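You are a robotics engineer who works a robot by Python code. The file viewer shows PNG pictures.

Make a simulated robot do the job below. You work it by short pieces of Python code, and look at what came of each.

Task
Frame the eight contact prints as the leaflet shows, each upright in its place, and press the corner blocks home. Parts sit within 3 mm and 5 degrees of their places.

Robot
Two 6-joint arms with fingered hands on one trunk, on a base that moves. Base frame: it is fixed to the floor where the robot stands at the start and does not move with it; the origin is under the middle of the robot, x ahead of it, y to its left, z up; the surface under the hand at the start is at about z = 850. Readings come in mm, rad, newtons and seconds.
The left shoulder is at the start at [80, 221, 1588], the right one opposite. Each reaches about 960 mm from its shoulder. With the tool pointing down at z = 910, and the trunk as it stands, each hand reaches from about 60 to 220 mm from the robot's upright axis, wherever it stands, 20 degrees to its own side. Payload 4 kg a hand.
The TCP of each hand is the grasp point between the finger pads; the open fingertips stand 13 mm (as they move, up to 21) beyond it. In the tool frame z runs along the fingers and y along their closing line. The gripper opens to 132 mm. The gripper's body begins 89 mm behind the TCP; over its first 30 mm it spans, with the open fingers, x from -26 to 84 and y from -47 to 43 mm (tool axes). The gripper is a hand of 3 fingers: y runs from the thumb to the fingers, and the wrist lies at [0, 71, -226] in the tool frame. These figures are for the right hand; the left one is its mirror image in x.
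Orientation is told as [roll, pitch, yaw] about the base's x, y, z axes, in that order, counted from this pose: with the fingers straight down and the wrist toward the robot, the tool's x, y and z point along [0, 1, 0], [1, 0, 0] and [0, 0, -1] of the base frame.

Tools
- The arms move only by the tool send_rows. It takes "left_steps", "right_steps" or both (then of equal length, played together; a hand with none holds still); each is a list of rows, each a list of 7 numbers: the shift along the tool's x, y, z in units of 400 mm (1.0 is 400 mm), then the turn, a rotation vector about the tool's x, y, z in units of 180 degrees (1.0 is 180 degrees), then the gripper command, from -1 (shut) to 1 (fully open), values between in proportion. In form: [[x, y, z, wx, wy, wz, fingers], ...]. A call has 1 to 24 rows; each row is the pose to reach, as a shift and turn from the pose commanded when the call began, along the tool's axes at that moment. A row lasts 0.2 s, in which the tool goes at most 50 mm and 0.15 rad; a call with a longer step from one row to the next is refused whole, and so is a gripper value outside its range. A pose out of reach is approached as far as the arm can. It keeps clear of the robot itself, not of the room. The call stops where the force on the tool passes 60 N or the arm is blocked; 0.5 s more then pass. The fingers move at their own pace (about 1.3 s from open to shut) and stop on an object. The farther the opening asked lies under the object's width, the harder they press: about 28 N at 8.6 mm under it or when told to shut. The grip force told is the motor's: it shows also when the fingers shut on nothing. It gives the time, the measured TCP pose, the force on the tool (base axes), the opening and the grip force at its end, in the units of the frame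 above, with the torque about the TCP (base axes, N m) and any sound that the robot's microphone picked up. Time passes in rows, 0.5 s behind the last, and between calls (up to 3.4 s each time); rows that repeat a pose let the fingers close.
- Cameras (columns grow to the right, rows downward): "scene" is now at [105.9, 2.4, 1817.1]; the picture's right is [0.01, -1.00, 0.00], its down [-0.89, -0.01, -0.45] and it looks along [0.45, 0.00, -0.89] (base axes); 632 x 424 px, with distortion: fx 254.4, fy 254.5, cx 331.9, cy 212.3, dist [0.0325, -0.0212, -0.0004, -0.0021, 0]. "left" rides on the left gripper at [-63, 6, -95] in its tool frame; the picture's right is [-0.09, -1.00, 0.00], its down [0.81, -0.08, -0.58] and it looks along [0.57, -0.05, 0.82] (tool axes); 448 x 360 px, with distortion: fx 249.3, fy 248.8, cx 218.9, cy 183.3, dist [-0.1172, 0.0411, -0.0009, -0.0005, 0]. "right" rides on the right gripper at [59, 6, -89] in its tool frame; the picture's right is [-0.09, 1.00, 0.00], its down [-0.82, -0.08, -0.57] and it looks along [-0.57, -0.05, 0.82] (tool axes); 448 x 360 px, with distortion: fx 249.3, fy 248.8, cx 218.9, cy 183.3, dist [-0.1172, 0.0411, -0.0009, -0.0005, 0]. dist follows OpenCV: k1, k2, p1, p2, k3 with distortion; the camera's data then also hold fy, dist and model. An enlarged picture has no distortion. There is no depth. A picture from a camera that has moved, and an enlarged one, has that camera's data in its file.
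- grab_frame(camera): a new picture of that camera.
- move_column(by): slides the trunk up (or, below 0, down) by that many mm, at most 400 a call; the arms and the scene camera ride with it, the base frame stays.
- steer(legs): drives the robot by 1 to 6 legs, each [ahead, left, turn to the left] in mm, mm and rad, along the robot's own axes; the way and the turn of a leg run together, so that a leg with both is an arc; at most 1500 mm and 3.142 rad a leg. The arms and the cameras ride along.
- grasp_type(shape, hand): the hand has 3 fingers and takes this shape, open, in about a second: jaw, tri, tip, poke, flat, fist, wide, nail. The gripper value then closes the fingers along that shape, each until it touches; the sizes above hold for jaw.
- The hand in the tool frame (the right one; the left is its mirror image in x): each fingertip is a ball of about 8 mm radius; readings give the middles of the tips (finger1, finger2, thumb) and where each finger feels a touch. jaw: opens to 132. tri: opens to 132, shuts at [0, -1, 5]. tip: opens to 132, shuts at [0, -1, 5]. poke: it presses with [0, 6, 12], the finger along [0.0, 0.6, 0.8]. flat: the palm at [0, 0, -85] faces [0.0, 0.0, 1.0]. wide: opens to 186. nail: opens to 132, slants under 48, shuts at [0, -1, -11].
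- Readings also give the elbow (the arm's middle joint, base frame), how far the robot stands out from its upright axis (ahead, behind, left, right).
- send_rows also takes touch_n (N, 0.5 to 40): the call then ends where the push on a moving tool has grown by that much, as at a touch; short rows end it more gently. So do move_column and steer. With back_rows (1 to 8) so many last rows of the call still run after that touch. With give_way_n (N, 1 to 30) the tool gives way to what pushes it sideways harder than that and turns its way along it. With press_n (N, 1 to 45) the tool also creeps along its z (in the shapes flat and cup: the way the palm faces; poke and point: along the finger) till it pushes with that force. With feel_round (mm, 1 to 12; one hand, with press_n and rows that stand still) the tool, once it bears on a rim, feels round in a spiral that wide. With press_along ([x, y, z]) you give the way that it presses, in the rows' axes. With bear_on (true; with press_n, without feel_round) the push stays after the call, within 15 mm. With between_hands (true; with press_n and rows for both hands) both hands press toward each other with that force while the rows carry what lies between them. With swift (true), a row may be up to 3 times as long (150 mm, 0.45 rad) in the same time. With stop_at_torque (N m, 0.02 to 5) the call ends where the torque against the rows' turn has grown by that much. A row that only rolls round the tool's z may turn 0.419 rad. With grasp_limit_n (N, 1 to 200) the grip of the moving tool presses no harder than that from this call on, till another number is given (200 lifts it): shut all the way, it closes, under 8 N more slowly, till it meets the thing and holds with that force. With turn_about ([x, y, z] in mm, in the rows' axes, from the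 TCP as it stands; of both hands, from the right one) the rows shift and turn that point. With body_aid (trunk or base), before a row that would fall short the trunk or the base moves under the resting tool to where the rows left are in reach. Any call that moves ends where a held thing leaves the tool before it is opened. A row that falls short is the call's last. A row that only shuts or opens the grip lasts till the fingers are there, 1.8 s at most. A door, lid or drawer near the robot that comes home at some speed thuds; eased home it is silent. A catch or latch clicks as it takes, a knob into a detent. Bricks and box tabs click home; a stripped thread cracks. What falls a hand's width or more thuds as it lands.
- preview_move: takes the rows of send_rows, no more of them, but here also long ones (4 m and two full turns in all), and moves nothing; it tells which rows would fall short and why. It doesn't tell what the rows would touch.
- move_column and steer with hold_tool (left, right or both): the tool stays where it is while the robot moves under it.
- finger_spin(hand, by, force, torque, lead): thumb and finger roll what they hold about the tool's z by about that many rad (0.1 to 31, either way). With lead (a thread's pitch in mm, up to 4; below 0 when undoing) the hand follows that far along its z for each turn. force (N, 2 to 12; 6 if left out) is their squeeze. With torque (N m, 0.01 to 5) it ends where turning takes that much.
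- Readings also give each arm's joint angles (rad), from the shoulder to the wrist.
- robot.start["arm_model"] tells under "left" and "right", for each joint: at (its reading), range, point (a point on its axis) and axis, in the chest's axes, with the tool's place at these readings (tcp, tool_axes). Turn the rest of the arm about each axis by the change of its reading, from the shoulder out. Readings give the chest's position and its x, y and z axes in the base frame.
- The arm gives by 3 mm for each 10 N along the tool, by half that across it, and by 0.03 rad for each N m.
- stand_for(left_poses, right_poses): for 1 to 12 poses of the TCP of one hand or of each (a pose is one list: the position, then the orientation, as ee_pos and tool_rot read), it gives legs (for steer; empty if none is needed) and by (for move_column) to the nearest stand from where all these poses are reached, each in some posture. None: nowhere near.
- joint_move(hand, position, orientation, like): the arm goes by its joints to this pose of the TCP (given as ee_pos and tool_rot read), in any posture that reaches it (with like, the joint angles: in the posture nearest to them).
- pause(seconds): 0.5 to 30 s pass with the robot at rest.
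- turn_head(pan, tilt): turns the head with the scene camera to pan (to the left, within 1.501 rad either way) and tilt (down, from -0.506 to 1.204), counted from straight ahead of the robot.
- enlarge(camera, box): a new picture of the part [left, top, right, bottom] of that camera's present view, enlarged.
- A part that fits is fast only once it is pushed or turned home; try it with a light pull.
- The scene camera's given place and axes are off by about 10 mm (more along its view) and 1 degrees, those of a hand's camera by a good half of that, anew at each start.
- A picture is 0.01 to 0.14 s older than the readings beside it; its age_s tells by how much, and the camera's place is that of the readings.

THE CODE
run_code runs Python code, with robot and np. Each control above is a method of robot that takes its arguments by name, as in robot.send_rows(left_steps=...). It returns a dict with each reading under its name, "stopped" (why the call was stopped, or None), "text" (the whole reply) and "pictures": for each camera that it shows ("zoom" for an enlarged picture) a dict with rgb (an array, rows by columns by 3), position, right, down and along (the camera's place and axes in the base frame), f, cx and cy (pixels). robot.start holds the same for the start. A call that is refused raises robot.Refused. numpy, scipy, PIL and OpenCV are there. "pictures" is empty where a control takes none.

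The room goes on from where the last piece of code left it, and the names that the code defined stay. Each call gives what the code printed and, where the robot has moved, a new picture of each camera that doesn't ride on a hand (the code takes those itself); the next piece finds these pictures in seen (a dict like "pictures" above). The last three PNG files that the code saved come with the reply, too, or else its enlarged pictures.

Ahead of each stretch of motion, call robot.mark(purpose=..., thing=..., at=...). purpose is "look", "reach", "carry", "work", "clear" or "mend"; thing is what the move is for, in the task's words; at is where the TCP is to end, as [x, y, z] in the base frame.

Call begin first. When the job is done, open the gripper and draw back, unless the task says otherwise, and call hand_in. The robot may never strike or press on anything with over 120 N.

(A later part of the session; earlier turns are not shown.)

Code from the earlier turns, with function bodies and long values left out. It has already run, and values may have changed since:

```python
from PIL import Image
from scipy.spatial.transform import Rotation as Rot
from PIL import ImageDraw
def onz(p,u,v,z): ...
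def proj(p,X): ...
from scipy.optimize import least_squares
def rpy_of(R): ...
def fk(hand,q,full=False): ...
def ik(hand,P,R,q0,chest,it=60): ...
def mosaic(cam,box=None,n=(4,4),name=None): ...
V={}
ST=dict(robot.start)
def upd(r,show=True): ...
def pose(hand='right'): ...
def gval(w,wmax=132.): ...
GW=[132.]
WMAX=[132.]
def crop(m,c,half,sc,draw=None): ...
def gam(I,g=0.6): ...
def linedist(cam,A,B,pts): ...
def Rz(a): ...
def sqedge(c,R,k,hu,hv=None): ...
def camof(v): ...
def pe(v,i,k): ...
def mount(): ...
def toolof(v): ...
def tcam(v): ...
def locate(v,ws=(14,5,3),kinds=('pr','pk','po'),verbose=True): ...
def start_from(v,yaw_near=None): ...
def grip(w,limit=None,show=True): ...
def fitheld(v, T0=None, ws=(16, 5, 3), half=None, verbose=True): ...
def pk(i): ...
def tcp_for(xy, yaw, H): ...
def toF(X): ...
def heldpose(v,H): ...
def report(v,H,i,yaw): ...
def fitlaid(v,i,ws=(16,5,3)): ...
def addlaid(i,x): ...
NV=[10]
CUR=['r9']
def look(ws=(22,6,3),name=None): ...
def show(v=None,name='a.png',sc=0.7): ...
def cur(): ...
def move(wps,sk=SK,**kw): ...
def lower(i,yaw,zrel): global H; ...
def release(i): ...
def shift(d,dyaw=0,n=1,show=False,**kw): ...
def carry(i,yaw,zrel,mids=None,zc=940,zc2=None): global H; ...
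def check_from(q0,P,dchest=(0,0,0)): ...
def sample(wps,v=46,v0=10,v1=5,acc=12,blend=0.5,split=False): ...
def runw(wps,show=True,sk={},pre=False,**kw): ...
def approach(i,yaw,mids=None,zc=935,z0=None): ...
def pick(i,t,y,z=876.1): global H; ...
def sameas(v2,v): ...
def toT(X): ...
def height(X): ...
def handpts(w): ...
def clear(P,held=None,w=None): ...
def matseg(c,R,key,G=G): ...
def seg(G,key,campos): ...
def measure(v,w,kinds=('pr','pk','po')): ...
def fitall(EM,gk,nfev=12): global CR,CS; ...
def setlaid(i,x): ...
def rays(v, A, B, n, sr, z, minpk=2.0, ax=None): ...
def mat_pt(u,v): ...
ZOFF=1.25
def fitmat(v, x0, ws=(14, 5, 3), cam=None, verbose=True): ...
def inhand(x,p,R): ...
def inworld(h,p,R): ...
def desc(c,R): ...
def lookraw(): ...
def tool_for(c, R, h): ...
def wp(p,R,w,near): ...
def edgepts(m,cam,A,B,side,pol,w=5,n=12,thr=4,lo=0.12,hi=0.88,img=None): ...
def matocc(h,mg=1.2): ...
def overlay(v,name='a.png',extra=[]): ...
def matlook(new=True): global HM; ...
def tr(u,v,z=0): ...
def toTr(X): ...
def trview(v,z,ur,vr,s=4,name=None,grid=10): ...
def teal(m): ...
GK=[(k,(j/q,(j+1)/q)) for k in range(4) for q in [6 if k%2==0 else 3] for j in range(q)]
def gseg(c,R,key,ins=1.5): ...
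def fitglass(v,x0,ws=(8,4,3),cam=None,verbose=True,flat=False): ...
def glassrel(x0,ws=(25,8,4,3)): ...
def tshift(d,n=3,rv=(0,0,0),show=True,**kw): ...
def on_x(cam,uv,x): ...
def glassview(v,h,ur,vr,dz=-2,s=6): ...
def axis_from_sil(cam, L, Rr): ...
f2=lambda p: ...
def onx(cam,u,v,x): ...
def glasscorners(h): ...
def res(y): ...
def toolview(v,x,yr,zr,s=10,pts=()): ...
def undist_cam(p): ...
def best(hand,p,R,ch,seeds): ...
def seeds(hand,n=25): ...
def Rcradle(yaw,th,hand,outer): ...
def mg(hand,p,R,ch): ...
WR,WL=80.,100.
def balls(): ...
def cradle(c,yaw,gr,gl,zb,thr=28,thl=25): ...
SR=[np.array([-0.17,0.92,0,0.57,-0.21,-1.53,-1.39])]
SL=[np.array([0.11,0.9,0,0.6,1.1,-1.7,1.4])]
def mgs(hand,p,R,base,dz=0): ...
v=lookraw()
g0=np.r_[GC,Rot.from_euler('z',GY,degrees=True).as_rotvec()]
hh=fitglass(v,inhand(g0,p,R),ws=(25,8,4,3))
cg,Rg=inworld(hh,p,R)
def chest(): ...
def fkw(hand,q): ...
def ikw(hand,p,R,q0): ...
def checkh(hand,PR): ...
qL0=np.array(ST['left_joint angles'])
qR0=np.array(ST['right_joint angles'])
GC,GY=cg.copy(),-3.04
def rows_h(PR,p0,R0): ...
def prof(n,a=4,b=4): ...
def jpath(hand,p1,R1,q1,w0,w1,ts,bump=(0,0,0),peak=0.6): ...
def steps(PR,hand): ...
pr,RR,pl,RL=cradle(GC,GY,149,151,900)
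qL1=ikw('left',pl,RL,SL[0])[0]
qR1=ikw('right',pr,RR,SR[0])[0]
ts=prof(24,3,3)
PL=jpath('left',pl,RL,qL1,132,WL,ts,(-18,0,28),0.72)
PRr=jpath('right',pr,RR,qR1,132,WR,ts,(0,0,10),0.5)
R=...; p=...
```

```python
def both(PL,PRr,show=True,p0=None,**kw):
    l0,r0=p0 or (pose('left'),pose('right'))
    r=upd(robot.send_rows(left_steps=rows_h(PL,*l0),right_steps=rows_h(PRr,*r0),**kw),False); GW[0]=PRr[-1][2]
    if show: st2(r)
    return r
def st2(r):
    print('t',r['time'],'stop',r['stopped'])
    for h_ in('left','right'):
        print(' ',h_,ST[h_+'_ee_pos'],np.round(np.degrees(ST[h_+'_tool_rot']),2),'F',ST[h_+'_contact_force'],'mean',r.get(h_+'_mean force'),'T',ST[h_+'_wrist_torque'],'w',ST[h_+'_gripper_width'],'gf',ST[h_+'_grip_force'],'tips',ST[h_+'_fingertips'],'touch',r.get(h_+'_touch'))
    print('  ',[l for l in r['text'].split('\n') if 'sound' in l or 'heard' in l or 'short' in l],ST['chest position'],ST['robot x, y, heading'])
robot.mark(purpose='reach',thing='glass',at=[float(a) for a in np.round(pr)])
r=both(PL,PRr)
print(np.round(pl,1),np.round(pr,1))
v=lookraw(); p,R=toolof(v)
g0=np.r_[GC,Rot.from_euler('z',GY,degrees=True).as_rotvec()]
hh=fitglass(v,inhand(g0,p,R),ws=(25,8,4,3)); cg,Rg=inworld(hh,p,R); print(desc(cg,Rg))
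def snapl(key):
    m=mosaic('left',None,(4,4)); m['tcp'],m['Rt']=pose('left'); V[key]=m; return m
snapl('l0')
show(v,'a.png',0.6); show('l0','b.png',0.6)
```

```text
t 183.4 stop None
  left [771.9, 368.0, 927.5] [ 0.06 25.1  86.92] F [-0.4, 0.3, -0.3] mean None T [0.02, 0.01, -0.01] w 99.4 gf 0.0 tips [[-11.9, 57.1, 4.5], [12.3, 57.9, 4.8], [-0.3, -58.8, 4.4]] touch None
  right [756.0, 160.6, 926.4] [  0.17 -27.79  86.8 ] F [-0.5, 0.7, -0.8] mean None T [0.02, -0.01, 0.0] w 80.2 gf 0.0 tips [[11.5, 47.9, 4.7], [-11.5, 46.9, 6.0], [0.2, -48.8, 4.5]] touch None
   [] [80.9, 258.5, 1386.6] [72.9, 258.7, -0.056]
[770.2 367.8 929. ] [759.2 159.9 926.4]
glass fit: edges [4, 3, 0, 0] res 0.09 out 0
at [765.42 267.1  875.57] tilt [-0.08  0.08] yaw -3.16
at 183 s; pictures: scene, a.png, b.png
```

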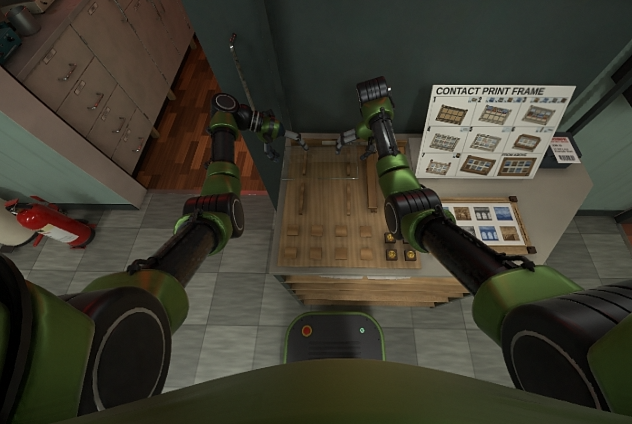

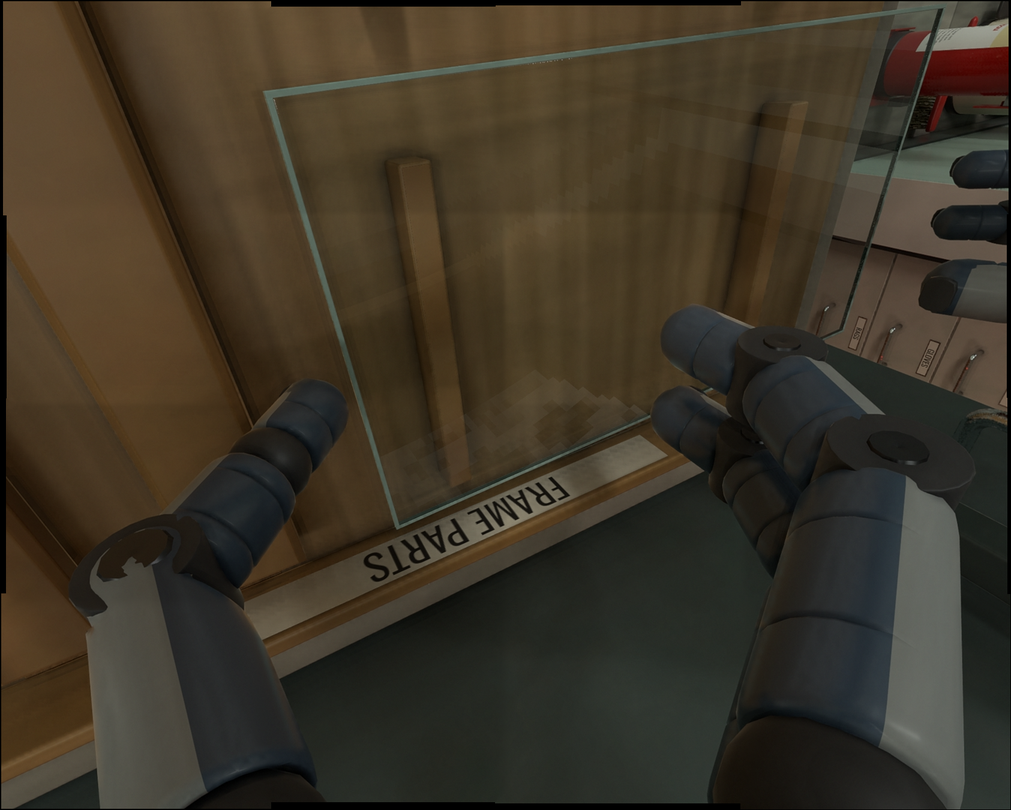

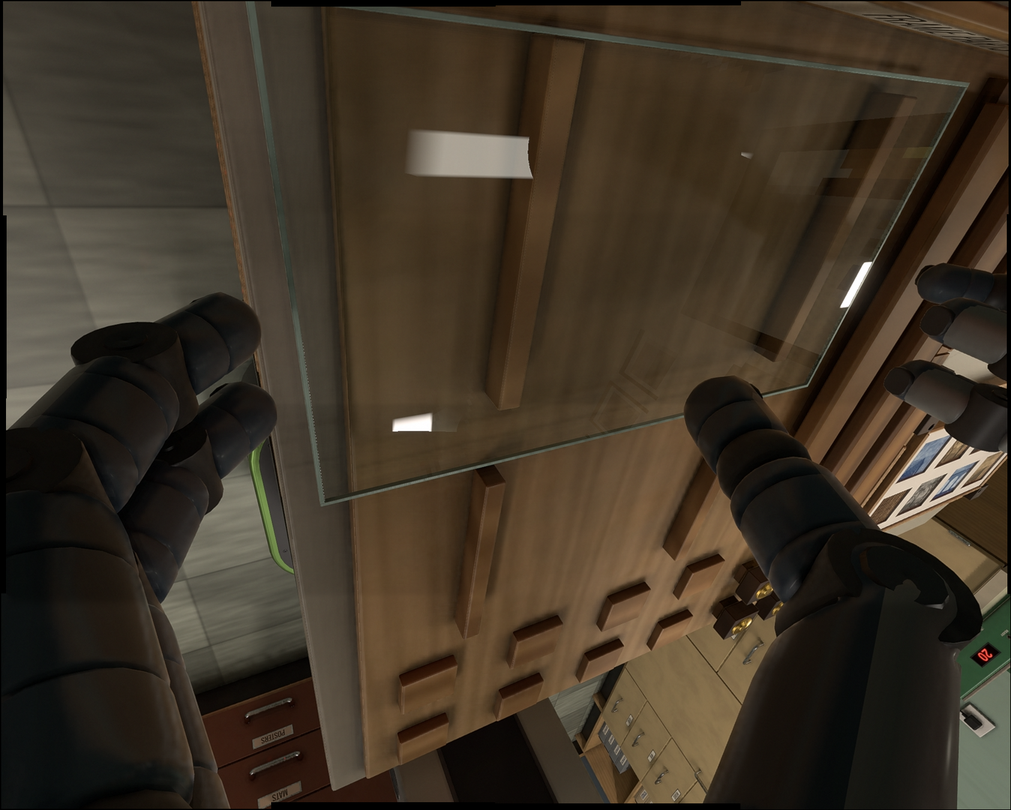

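```python
L0=V['l0']
for nm,uv in [('red cab foot a',(197,690)),('red cab foot b',(305,657)),('yellow foot?',(600,690)),('yellow foot2',(620,668)),('base rear',(290,572))]:
    print(nm,np.round(onz(L0,uv[0]/0.6,uv[1]/0.6,0)),np.round(onz(L0,uv[0]/0.6,uv[1]/0.6,200)))
# left fingertips seen from the right camera
cR=camof(CUR[0]); pl_,Rl_=pose('left')
tipsL=pl_+np.array([[-12,58,5],[12,58,5],[0,-59,4]])@Rl_.T
uv=proj(cR,tipsL); print(uv)
I1=crop(V[CUR[0]],(1600,380),(110,180),3,[([u],(255,0,0)) for u in uv])
gC=np.array([GC+Rz(GY)@[a*73.55,b*134.53,0] for a,b in[(-1,-1),(-1,1),(1,1),(1,-1),(-1,-1)]])
I2=Image.fromarray(L0['rgb']); d=ImageDraw.Draw(I2); d.line([tuple(a) for a in proj(L0,gC)],fill=(255,0,0))
for u in proj(L0,tipsL): d.ellipse([u[0]-4,u[1]-4,u[0]+4,u[1]+4],fill=(0,255,0))
gam(I2).resize((1348,1080)).save('b.png'); gam(I1).save('a.png')
```

```text
red cab foot a [-779.  840.   -0.] [-459.  755.  200.]
red cab foot b [-818.  537.    0.] [-491.  512.  200.]
yellow foot? [-2289.  -909.     0.] [-1671.  -648.   200.]
yellow foot2 [-2113. -1014.     0.] [-1530.  -732.   200.]
base rear [-389.  504.    0.] [-147.  486.  200.]
[[1582.98  371.38]
 [1618.69  280.52]
 [1585.45  477.  ]]
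at 183 s; pictures: b.png, a.png
```

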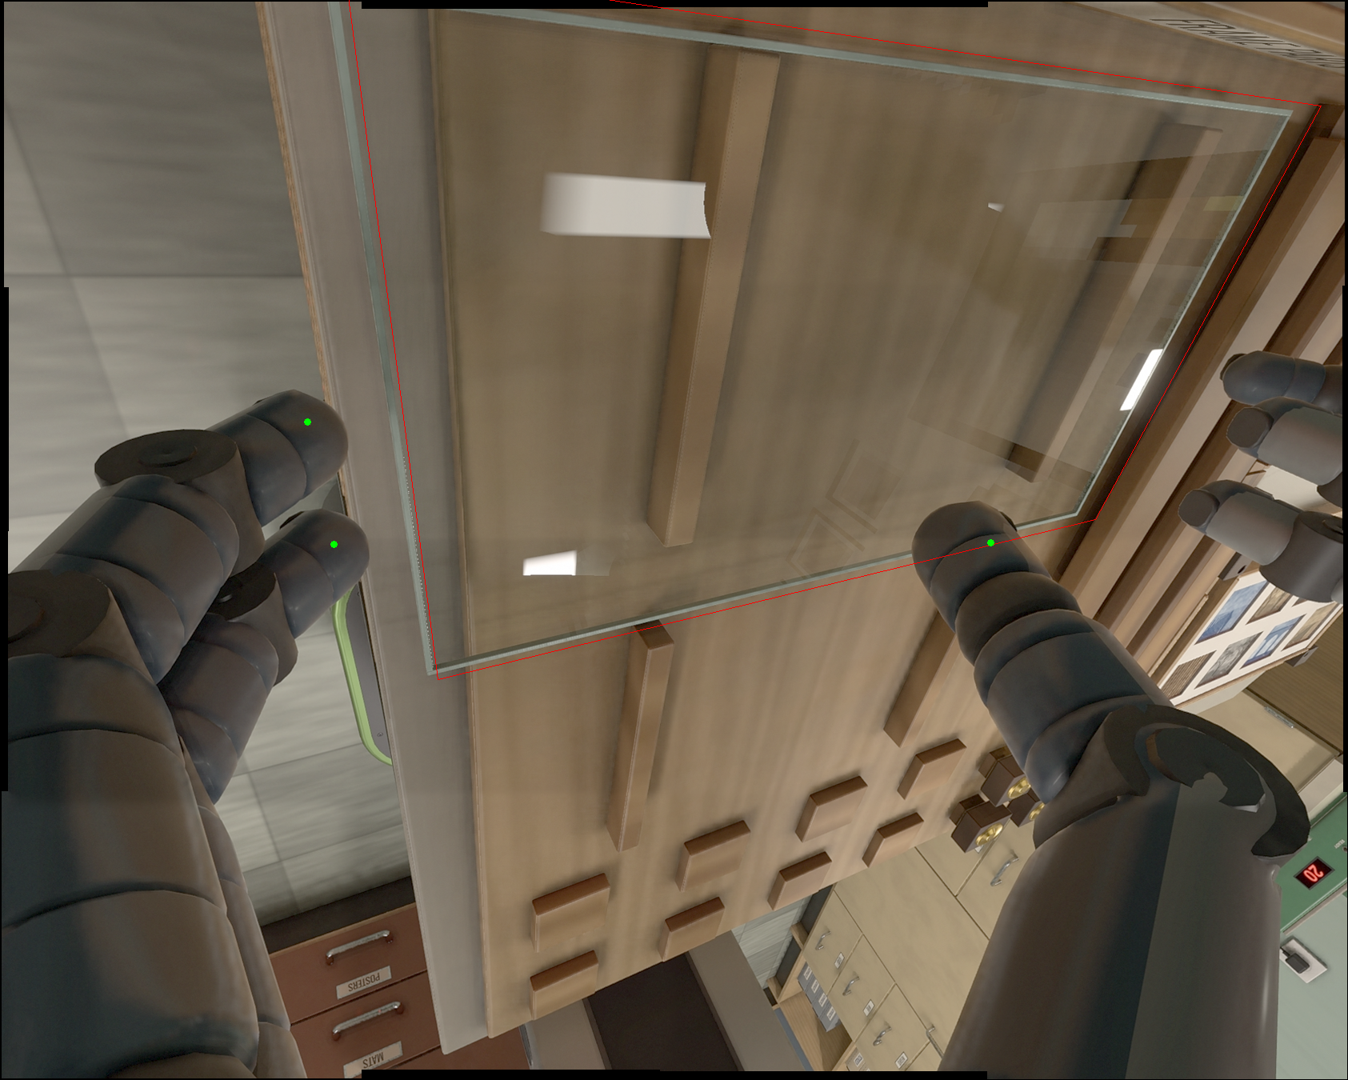

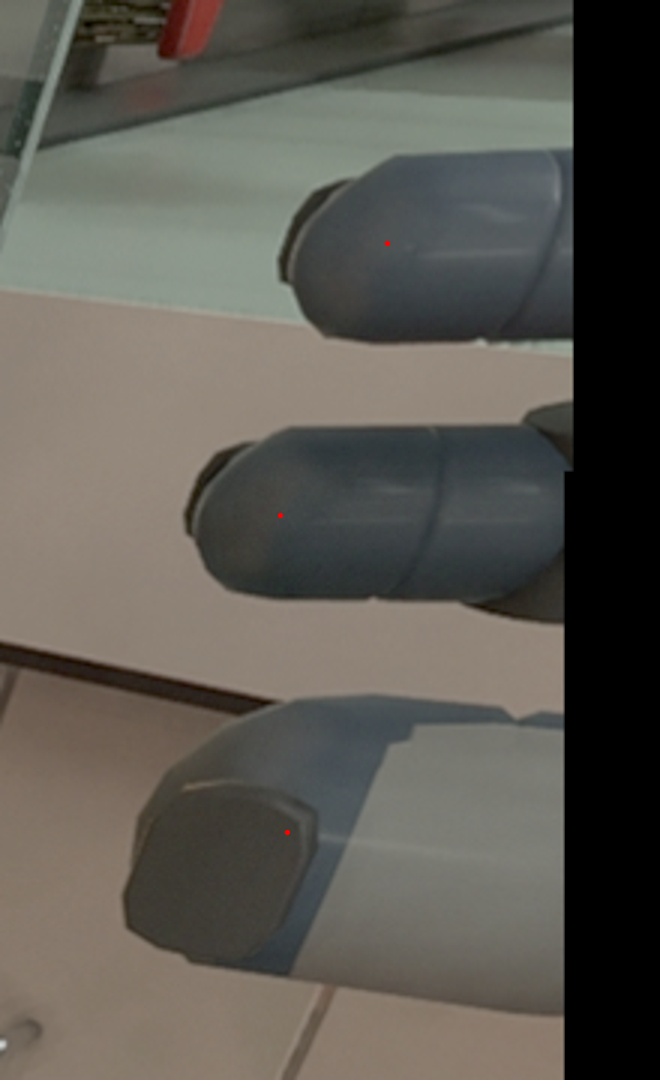

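```python
GC,GY=np.array([765.2,267.2,875.5]),-3.1
def crad(gr,gl,zr,zl,c=None,yaw=None):
    c=GC if c is None else c; yaw=GY if yaw is None else yaw
    pr,RR,_,_=cradle(c,yaw,gr,gl,zr); _,_,pl,RL=cradle(c,yaw,gr,gl,zl); return (pl,RL,WL),(pr,RR,WR)
seq=[(148.5,150,895,894),(148,149,886,884.5),(147.5,148,878,876),(147,147,872.5,870.5),(145.8,145,869.6,867.4),(144.6,143.3,868.8,866.5)]
PP=[crad(*s) for s in seq]
robot.mark(purpose='reach',thing='glass',at=[float(a) for a in np.round(PP[-1][1][0])])
r=both([x[0] for x in PP],[x[1] for x in PP]); print(np.round(PP[-1][0][0],1),np.round(PP[-1][1][0],1))
def cradlestate(name='a.png'):
    global HGL
    v=lookraw(); p,R=toolof(v)
    h=fitglass(v,HGL if HGL is not None else inhand(np.r_[GC,Rot.from_euler('z',GY,degrees=True).as_rotvec()],p,R),ws=(20,8,4,3)); cg,Rg=inworld(h,p,R); print('glass',desc(cg,Rg))
    cr=cg-[0,0,ZOFF]
    for h_,idx in(('right',[2]),('left',[0,1])):
        pp,RR_=pose(h_)
        for i in idx: print('  ',h_,i,'ball in glass frame (z from top)',np.round(Rg.T@(pp+RR_@np.array(ST[h_+'_fingertips'][i])-cr),1))
    show(v,name,0.6); return h,cg,Rg
HGL=None; h,cg,Rg=cradlestate()
snapl('l1'); show('l1','b.png',0.6)
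```

```text
t 184.9 stop None
  left [769.3, 358.5, 897.1] [ 0.06 25.1  86.92] F [-0.3, 0.6, 0.7] mean None T [-0.02, 0.01, 0.02] w 99.4 gf 0.1 tips [[-11.9, 57.1, 4.5], [12.3, 57.9, 4.8], [-0.3, -58.8, 4.4]] touch None
  right [761.5, 162.1, 897.4] [ -0.34 -28.07  87.09] F [-0.2, -1.7, 3.8] mean None T [-0.22, 0.06, -0.03] w 80.3 gf 0.0 tips [[11.5, 47.9, 4.7], [-11.5, 46.9, 6.0], [0.2, -48.8, 4.5]] touch [None, None, [2.1, -54.3, 14.1]]
   [] [79.5, 258.7, 1386.8] [72.9, 258.7, -0.056]
[770.2 359.9 895.5] [759.6 164.2 895.2]
glass fit: edges [4, 3, 0, 0] res 0.08 out 0
glass at [765.14 267.69 876.56] tilt [0.24 0.14] yaw -2.99
   right 2 ball in glass frame (z from top) [   1.8 -146.6   -4.2]
   left 0 ball in glass frame (z from top) [ 11.4 140.6  -7.1]
   left 1 ball in glass frame (z from top) [-12.8 141.3  -7.7]
at 185 s; pictures: scene, a.png, b.png
```

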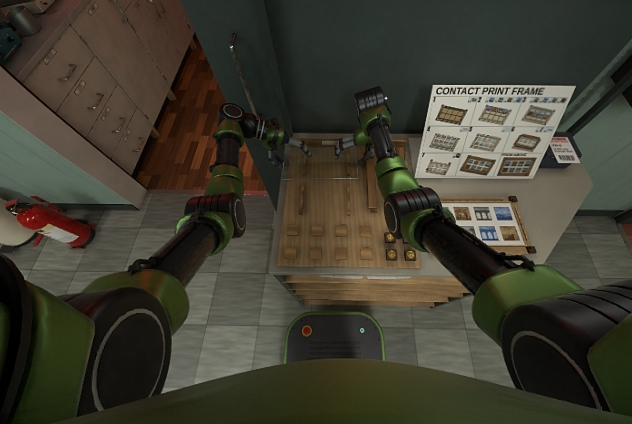

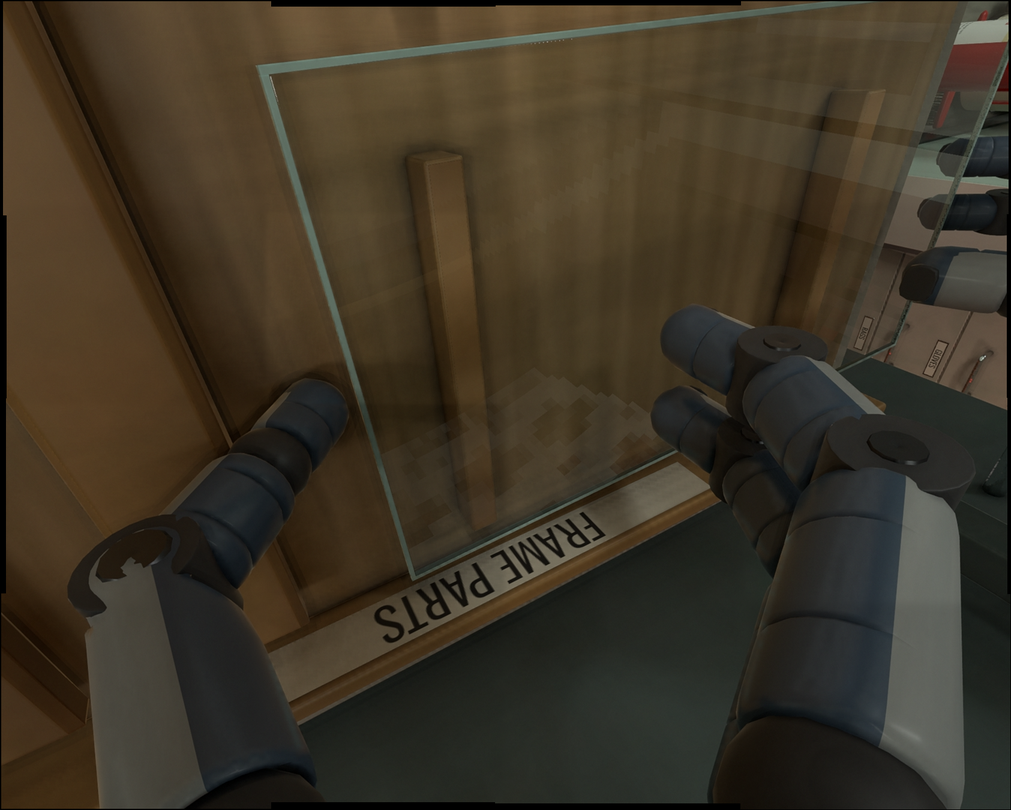

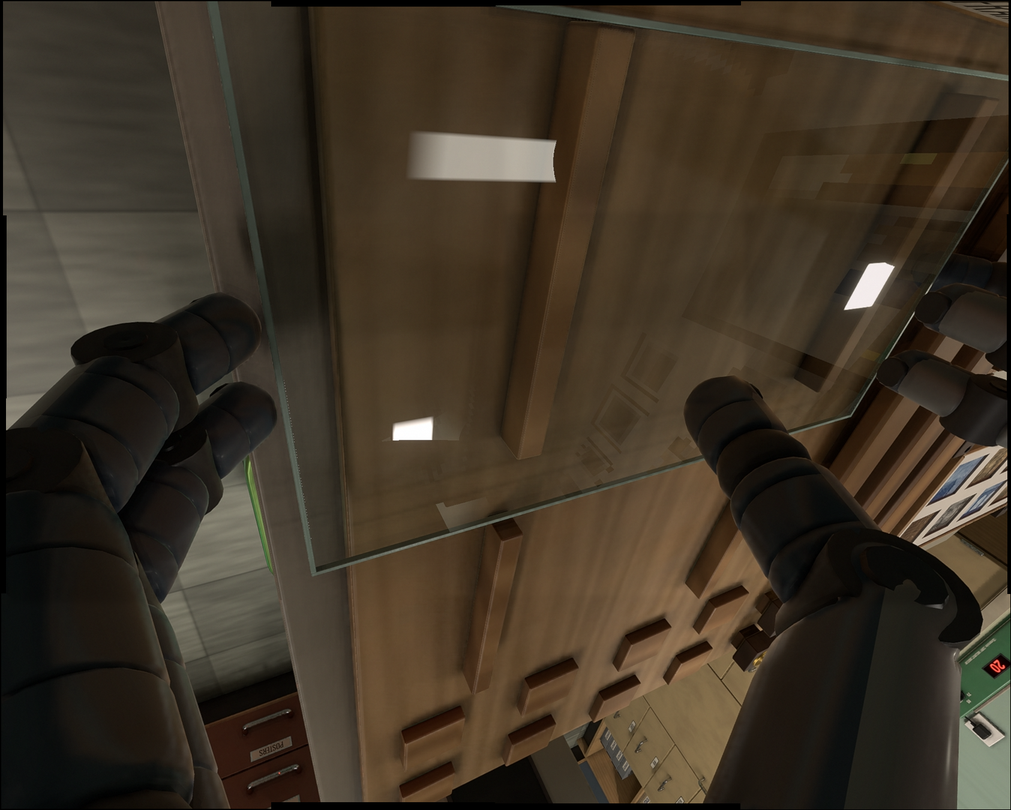

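```python
def dboth(dl,dr,ks=(0.3,0.65,0.9,1.0),rl=(0,0,0),rr=(0,0,0),**kw):
    out=[]
    for h_,d,rv,w in(('left',dl,rl,WL),('right',dr,rr,WR)):
        R=pose(h_)[1]; out.append([[float(a) for a in np.r_[R.T@np.array(d)*k/400,R.T@np.array(rv)*k/180,gval(w,132.)]] for k in ks])
    r=upd(robot.send_rows(left_steps=out[0],right_steps=out[1],**kw),False); st2(r); return r
vh=Rz(GY)@np.array([0,1.,0]); uh=Rz(GY)@np.array([1.,0,0]); ZZ=np.array([0,0,1.])
robot.mark(purpose='reach',thing='glass',at=[760,169,897])
r=dboth(-vh*2.7,vh*4.9+ZZ*1.6-uh*0.7)
HGL=h; h,cg,Rg=cradlestate()
snapl('l2'); show('l2','b.png',0.6)
```

```text
t 186.1 stop None
  left [768.3, 358.1, 897.3] [ 0.06 25.1  86.92] F [0.1, 0.6, 0.0] mean None T [-0.01, 0.01, 0.01] w 99.4 gf 0.1 tips [[-11.9, 58.1, 5.0], [12.4, 59.0, 5.6], [-0.3, -58.8, 4.4]] touch None
  right [760.8, 167.7, 897.2] [ -0.23 -28.07  87.09] F [-0.3, 0.1, 0.9] mean None T [-0.06, 0.02, 0.01] w 80.5 gf 0.0 tips [[11.5, 47.9, 4.7], [-11.5, 46.9, 6.0], [-0.4, -50.1, 4.0]] touch [None, None, [0.5, -49.8, 10.0]]
   [] [80.1, 258.7, 1387.4] [73.0, 258.7, -0.056]
glass fit: edges [4, 2, 0, 0] res 0.09 out 0
glass at [765.59 271.07 874.57] tilt [ 0.04 -0.46] yaw -3.33
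   right 2 ball in glass frame (z from top) [   1.9 -145.8   -3.1]
   left 0 ball in glass frame (z from top) [  9.3 137.6  -5.4]
   left 1 ball in glass frame (z from top) [-15.  138.   -6.1]
at 186 s; pictures: scene, a.png, b.png
```

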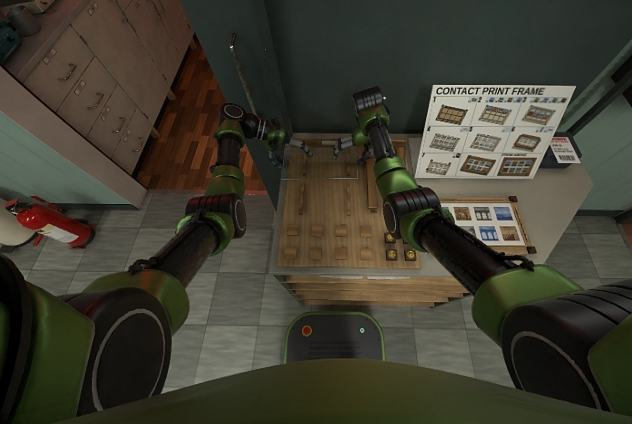

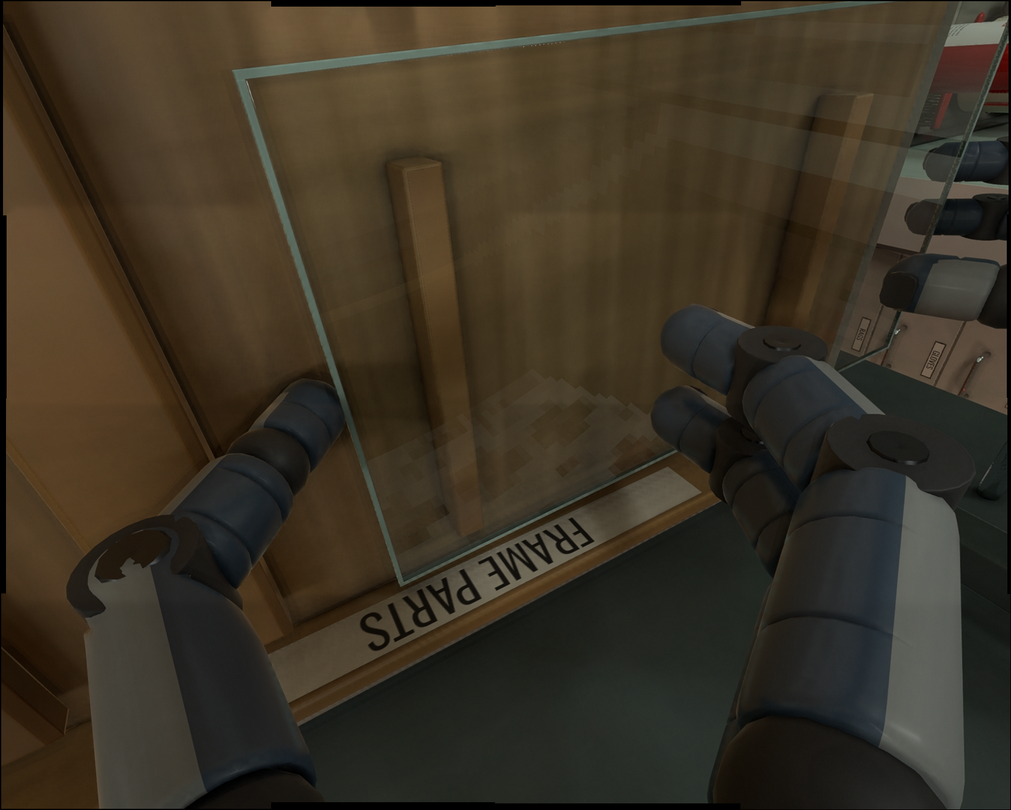

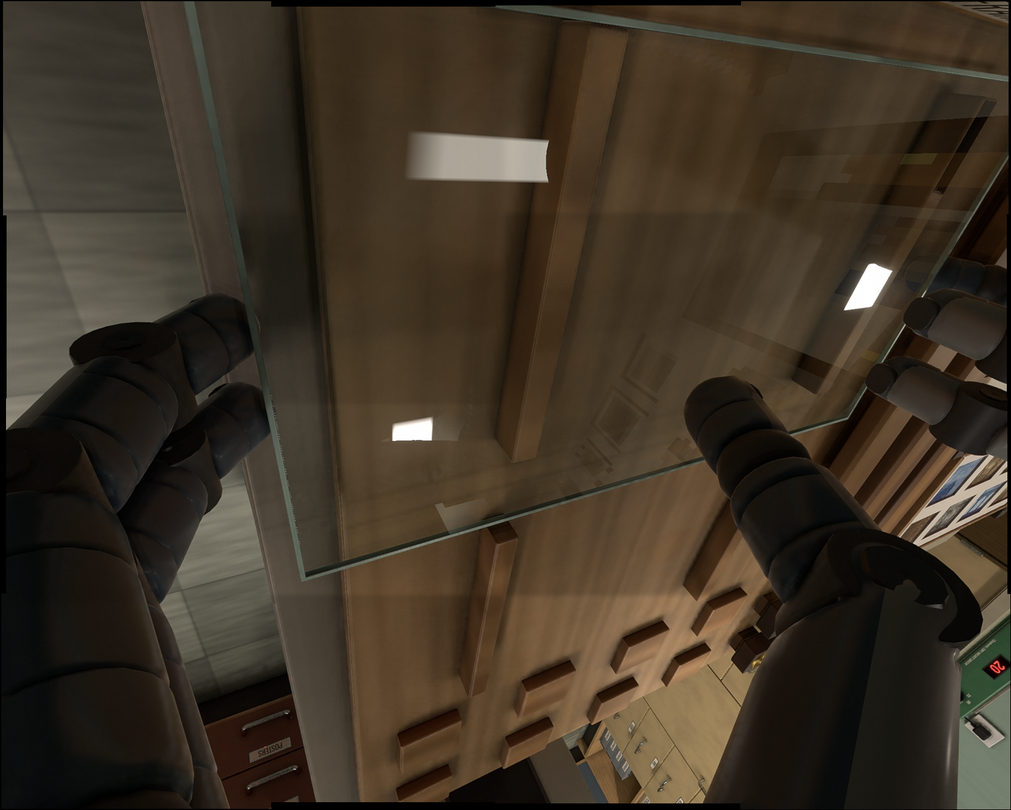

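```python
v=CUR[0]; vprev='r%d'%(NV[0]-2)
def gdraw(cam,h,dz,ins):
    R=Rot.from_rotvec(h[3:]).as_matrix(); C=[h[:3]+R@[a*(73.55-ins),b*(134.53-ins),dz] for a,b in[(-1,-1),(-1,1),(1,1),(1,-1),(-1,-1)]]; return proj(cam,C)
W=Image.new('RGB',(1440,1080))
for i,(vv,hh_) in enumerate([(vprev,HGL),(v,h)]):
    dr=[(gdraw(tcam(vv),hh_,0,1.5),(255,0,0))]
    W.paste(gam(crop(V[vv],(540,680),(90,90),3,dr)),(0,i*540)); W.paste(gam(crop(V[vv],(1570,330),(90,90),3,dr)),(540,i*540)); W.paste(gam(crop(V[vv],(430,120),(45,65),4,dr)),(1080,i*540))
W.save('a.png')
W=Image.new('RGB',(1440,720))
for i,k in enumerate(['l1','l2']): W.paste(gam(crop(V[k],(400,620),(180,180),2),0.5),(i*720,0))
W.save('b.png')
```

```text
at 186 s; pictures: a.png, b.png
```

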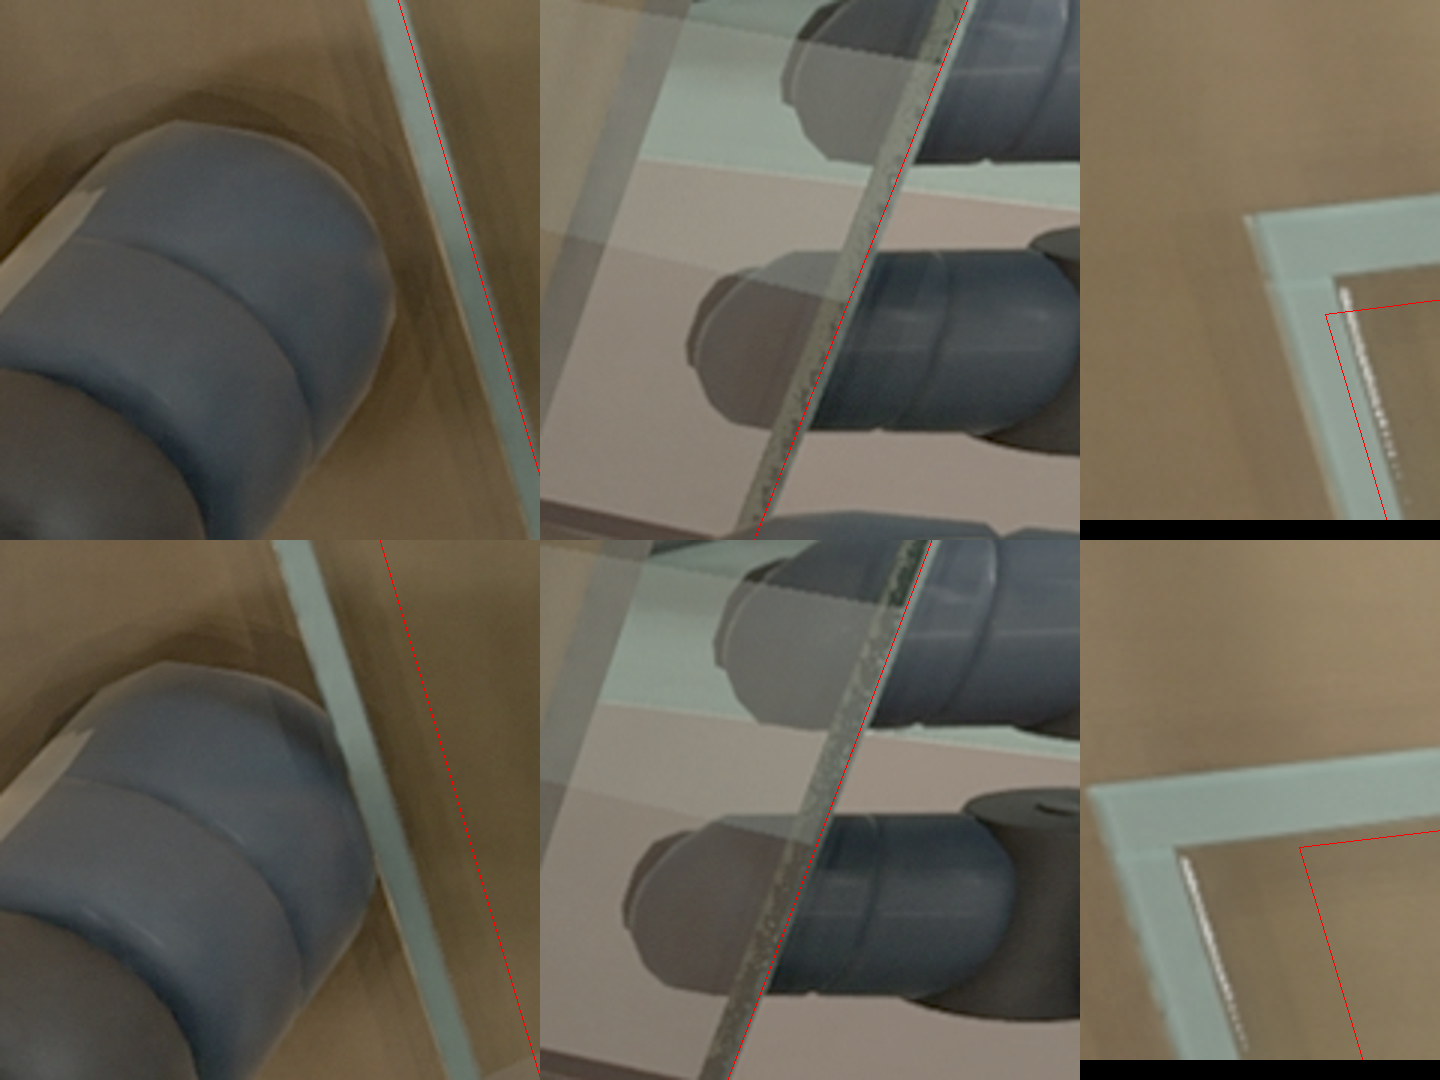

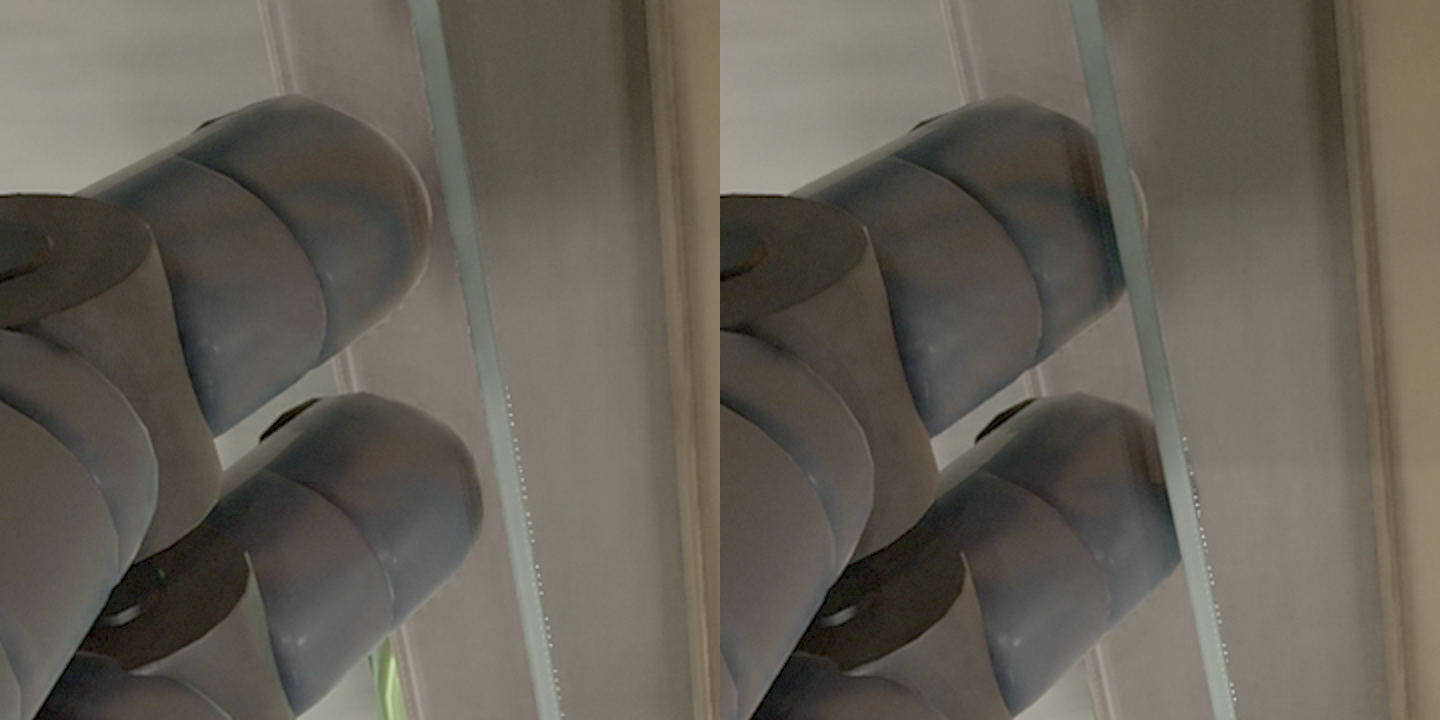

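```python
def green(m):
    a=m['rgb'].astype(np.float32); return np.log((a[...,1]+a[...,2]+20)/(2*a[...,0]+20))*200
def bandlines(cam,c,R,key):
    k,f=key; L=[]
    for ins,dz in[(0,0),(1.5,0),(0,-2),(1.5,-2)]:
        A,B,n=sqedge(c+R[:,2]*dz,R,k,73.55-ins,134.53-ins); L.append((A+(B-A)*f[0],A+(B-A)*f[1],n,(ins,dz)))
    mid=[(a+b)/2 for a,b,_,_ in L]; uv=proj(cam,mid); d=np.diff(proj(cam,[L[0][0],L[0][1]]),axis=0)[0]; nn=np.array([-d[1],d[0]]); s=uv@nn
    return L,int(np.argmin(s)),int(np.argmax(s)),mid
def fitglass2(v,x0,ws=(25,8,4,3),cam=None,verbose=True,skip=()):
    cam=cam or tcam(v); x=np.array(x0,float); x00=x.copy(); img=green(V[v])
    for w in ws:
        R=Rot.from_rotvec(x[3:]).as_matrix(); em=[]
        for key in GK:
            if key[0] in skip: continue
            L,i,j,mid=bandlines(cam,x[:3],R,key)
            for a,b in((i,j),(j,i)):
                pts=edgepts(V[v],cam,L[a][0],L[a][1],mid[a]-mid[b],-1,w=w,thr=5,lo=0.05,hi=0.95,img=img)
                if len(pts)>=6: em.append((key,a,np.array([pts[:len(pts)//2].mean(0),pts[len(pts)//2:].mean(0)])))
        def res(y,raw=False):
            R=Rot.from_rotvec(y[3:]).as_matrix(); o=[]
            for key,a,p in em:
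                ins,dz=[(0,0),(1.5,0),(0,-2),(1.5,-2)][a]; A,B,n=sqedge(y[:3]+R[:,2]*dz,R,key[0],73.55-ins,134.53-ins); o.append(linedist(cam,A+(B-A)*key[1][0],A+(B-A)*key[1][1],p))
            o=np.concatenate(o)
            if raw: return o
            o=o/max(0.6,w/4); return np.r_[np.sign(o)*np.sqrt(2*np.log1p(o**2/2)),(y[:3]-x00[:3])/30,(y[3:]-x00[3:])/0.3]
        x=least_squares(res,x,x_scale='jac').x
    o=res(x,True)
    if verbose: print('glass fit2',v,'edges',[sum(e[0][0]==j for e in em) for j in range(4)],'res',round(1.48*np.median(abs(o)),2),'out',int((abs(o)>1.5).sum()),'of',len(o))
    return x
g0=np.r_[GC,Rot.from_euler('z',GY,degrees=True).as_rotvec()]
for vv in ['r%d'%(NV[0]-k) for k in(4,3,2,1)]:
    p,R=toolof(vv); hh_=fitglass2(vv,inhand(g0,p,R)); print('   ',desc(*inworld(hh_,p,R)),' thumb in glass',np.round(Rot.from_rotvec(hh_[3:]).as_matrix().T@(V[vv]['tips'][2]-[0,0,ZOFF]-hh_[:3]),1))
h=hh_
for k in('l0','l1','l2'):
    x=fitglass2(k,g0+[3,3,-6,0,0,0],ws=(40,20,8,4,3),cam=V[k]); print('   ',desc(x[:3],Rot.from_rotvec(x[3:]).as_matrix()))
```

```text
glass fit2 r75 edges [10, 4, 10, 0] res 0.72 out 5 of 48
    at [764.86 266.92 875.74] tilt [ 0.02 -0.08] yaw -3.03  thumb in glass [ 66.  -16.3  54.2]
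glass fit2 r76 edges [6, 5, 11, 6] res 0.26 out 1 of 56
    at [765.52 267.09 875.63] tilt [-0.05  0.05] yaw -3.15  thumb in glass [  -3.  -148.5   25.1]
glass fit2 r77 edges [7, 3, 6, 6] res 0.5 out 2 of 44
    at [764.7  267.63 878.58] tilt [0.09 1.34] yaw -3.16  thumb in glass [   1.4 -144.7   -6.9]
glass fit2 r78 edges [7, 0, 6, 6] res 0.36 out 2 of 38
    at [764.95 267.75 876.71] tilt [0.43 0.45] yaw -3.29  thumb in glass [   1.6 -142.    -5.2]
glass fit2 l0 edges [11, 6, 7, 6] res 0.31 out 6 of 60
    at [762.87 269.98 871.34] tilt [ 0.76 -0.41] yaw -2.88
glass fit2 l1 edges [7, 6, 5, 5] res 0.63 out 3 of 46
    at [762.52 268.67 871.73] tilt [ 0.78 -0.33] yaw -2.93
glass fit2 l2 edges [7, 6, 10, 5] res 0.44 out 0 of 56
    at [762.47 270.98 870.72] tilt [ 0.3  -0.44] yaw -2.95
at 186 s; pictures: none, as the robot has not moved
```

```python
r=dboth(-vh*3.2,vh*3.2+ZZ*0.4)
def cradlestate(name='a.png',x0=None):
    global HGL
    v=lookraw(); p,R=toolof(v)
    h=fitglass2(v,HGL if x0 is None else inhand(x0,p,R),ws=(14,8,4,3)); cg,Rg=inworld(h,p,R); print('glass',desc(cg,Rg)); HGL=h
    cr=cg-[0,0,ZOFF]
    for h_,idx in(('right',[2]),('left',[0,1])):
        pp,RR_=pose(h_)
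        for i in idx: print('  ',h_,i,'ball in glass frame (z from top)',np.round(Rg.T@(pp+RR_@np.array(ST[h_+'_fingertips'][i])-cr),1))
    k='l%d'%NL[0]; NL[0]+=1; snapl(k); W=Image.new('RGB',(1440,1080))
    dr=[(gdraw(tcam(v),h,0,0),(255,0,0))]
    W.paste(gam(crop(V[v],(540,680),(90,90),3)),(0,0)); W.paste(gam(crop(V[v],(1570,330),(90,90),3)),(540,0)); W.paste(gam(crop(V[k],(400,620),(90,135),2),0.5),(1080,0))
    I=Image.fromarray(V[v]['rgb']); ImageDraw.Draw(I).line([tuple(a) for a in dr[0][0]],fill=(255,0,0))
    W.paste(I.resize((674,540),Image.LANCZOS),(0,540)); W.paste(Image.fromarray(V[k]['rgb']).resize((674,540),Image.LANCZOS),(700,540)); W.save(name)
    return h,cg,Rg
NL=[3]; h,cg,Rg=cradlestate(x0=np.r_[765.2,267.7,875.7,g0[3:]])
```

```text
t 187.4 stop None
  left [768.0, 355.4, 896.7] [ 0.06 24.81 86.92] F [0.5, 2.5, -0.4] mean None T [0.03, 0.0, 0.02] w 101.8 gf 0.1 tips [[-11.9, 58.1, 5.0], [12.4, 59.0, 5.6], [-0.3, -58.8, 4.4]] touch [[-11.7, 53.2, 2.0], [11.5, 53.5, 2.2], None]
  right [760.5, 170.8, 897.2] [ -0.23 -28.07  87.09] F [-0.3, -3.3, -1.1] mean None T [-0.05, 0.0, 0.04] w 80.5 gf 0.0 tips [[11.5, 47.9, 4.7], [-11.5, 46.9, 6.0], [-0.7, -50.2, 3.7]] touch [None, None, [-0.3, -42.4, 1.8]]
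   [] [80.4, 258.8, 1387.4] [72.9, 258.7, -0.056]
glass fit2 r79 edges [7, 3, 7, 6] res 0.4 out 2 of 46
glass at [764.54 267.05 877.51] tilt [-0.53 -0.55] yaw -3.11
   right 2 ball in glass frame (z from top) [   2.  -138.8   -7.3]
   left 0 ball in glass frame (z from top) [ 10.4 139.1  -7.3]
   left 1 ball in glass frame (z from top) [-13.9 139.7  -8. ]
at 188 s; pictures: scene, a.png
```

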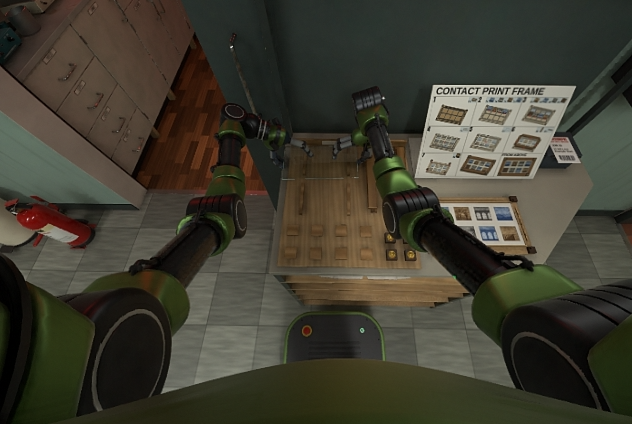

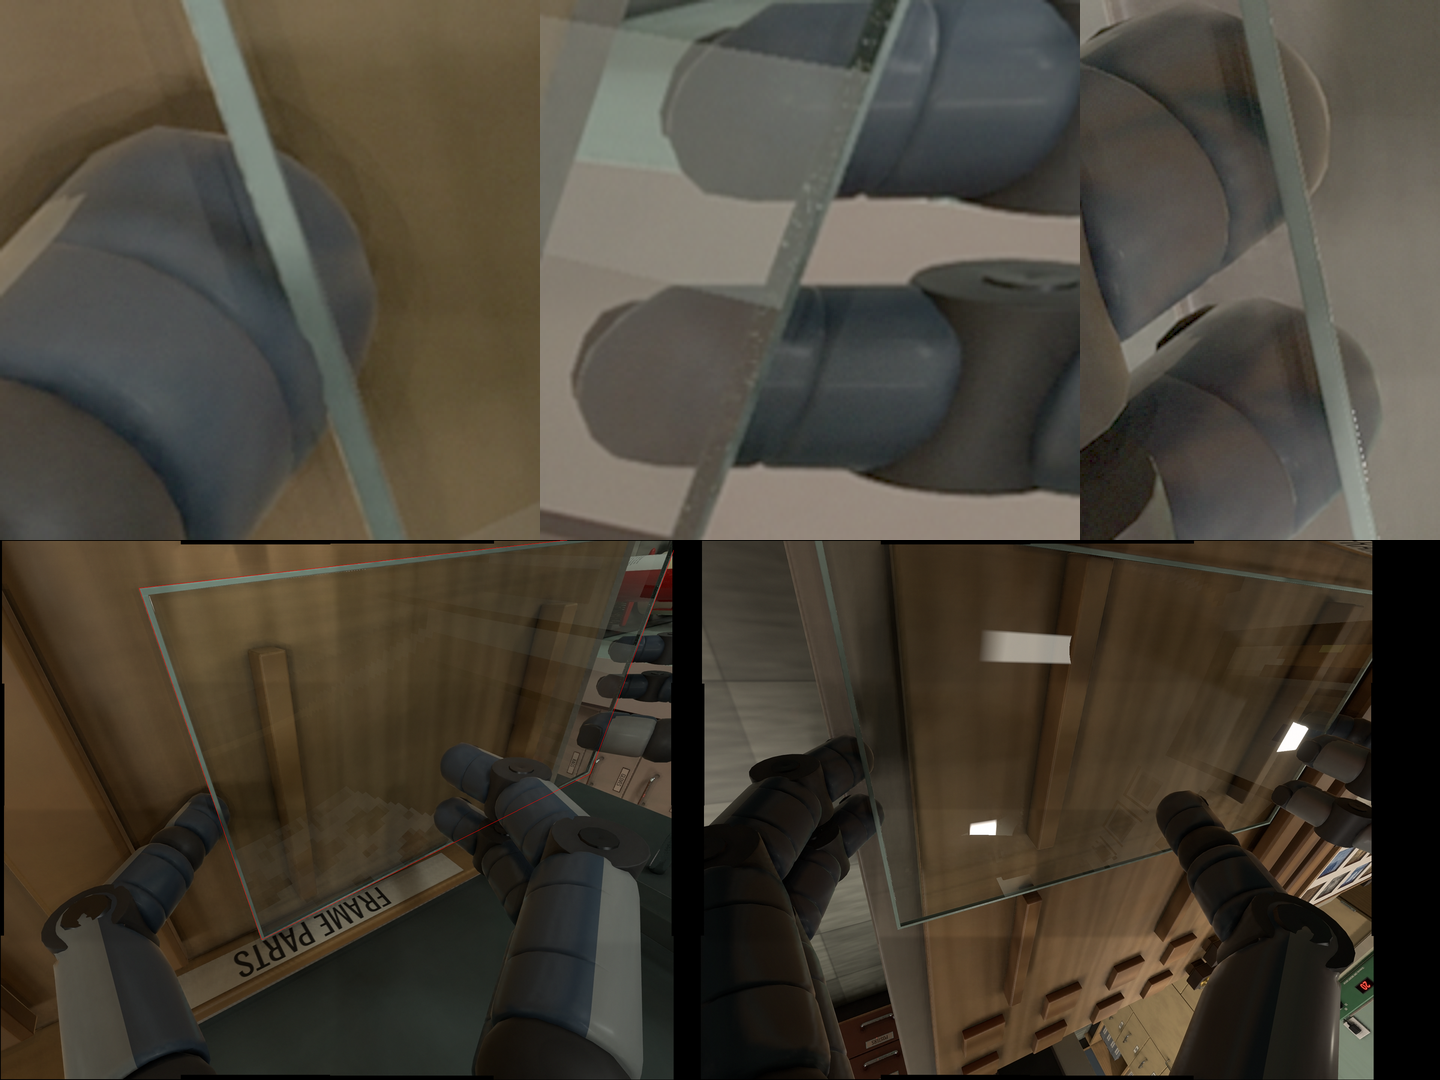

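```python
robot.mark(purpose='carry',thing='glass',at=[760,173,899])
r=dboth(-vh*3.0+ZZ*2.5,vh*2.0+ZZ*1.5)
h,cg,Rg=cradlestate(x0=np.r_[764.8,267.0,882.5,g0[3:]])
```

```text
t 189.0 stop None
  left [768.6, 352.1, 898.7] [ 0.   24.98 86.92] F [0.4, 1.8, -0.3] mean None T [0.01, 0.01, -0.01] w 100.3 gf 0.0 tips [[-11.8, 57.8, 5.2], [12.4, 59.0, 5.6], [-0.3, -58.8, 4.4]] touch [[-11.4, 52.0, 0.4], [12.1, 53.5, 0.5], None]
  right [760.9, 174.7, 897.8] [ -0.29 -28.25  86.97] F [-0.2, -2.0, -0.4] mean None T [0.02, -0.03, -0.02] w 79.7 gf 0.1 tips [[11.5, 47.9, 4.7], [-11.5, 46.9, 6.0], [-0.3, -49.4, 4.2]] touch [None, None, [0.2, -43.6, -11.4]]
   [] [80.4, 258.8, 1387.4] [72.9, 258.7, -0.056]
glass fit2 r80 edges [3, 0, 7, 0] res 0.36 out 0 of 20
glass at [764.83 267.16 876.89] tilt [ 1.59 -7.72] yaw -3.27
   right 2 ball in glass frame (z from top) [   1.2 -134.1   -1.4]
   left 0 ball in glass frame (z from top) [  9.6 135.  -11.2]
   left 1 ball in glass frame (z from top) [-14.5 135.9  -8.8]
at 189 s; pictures: scene, a.png
```

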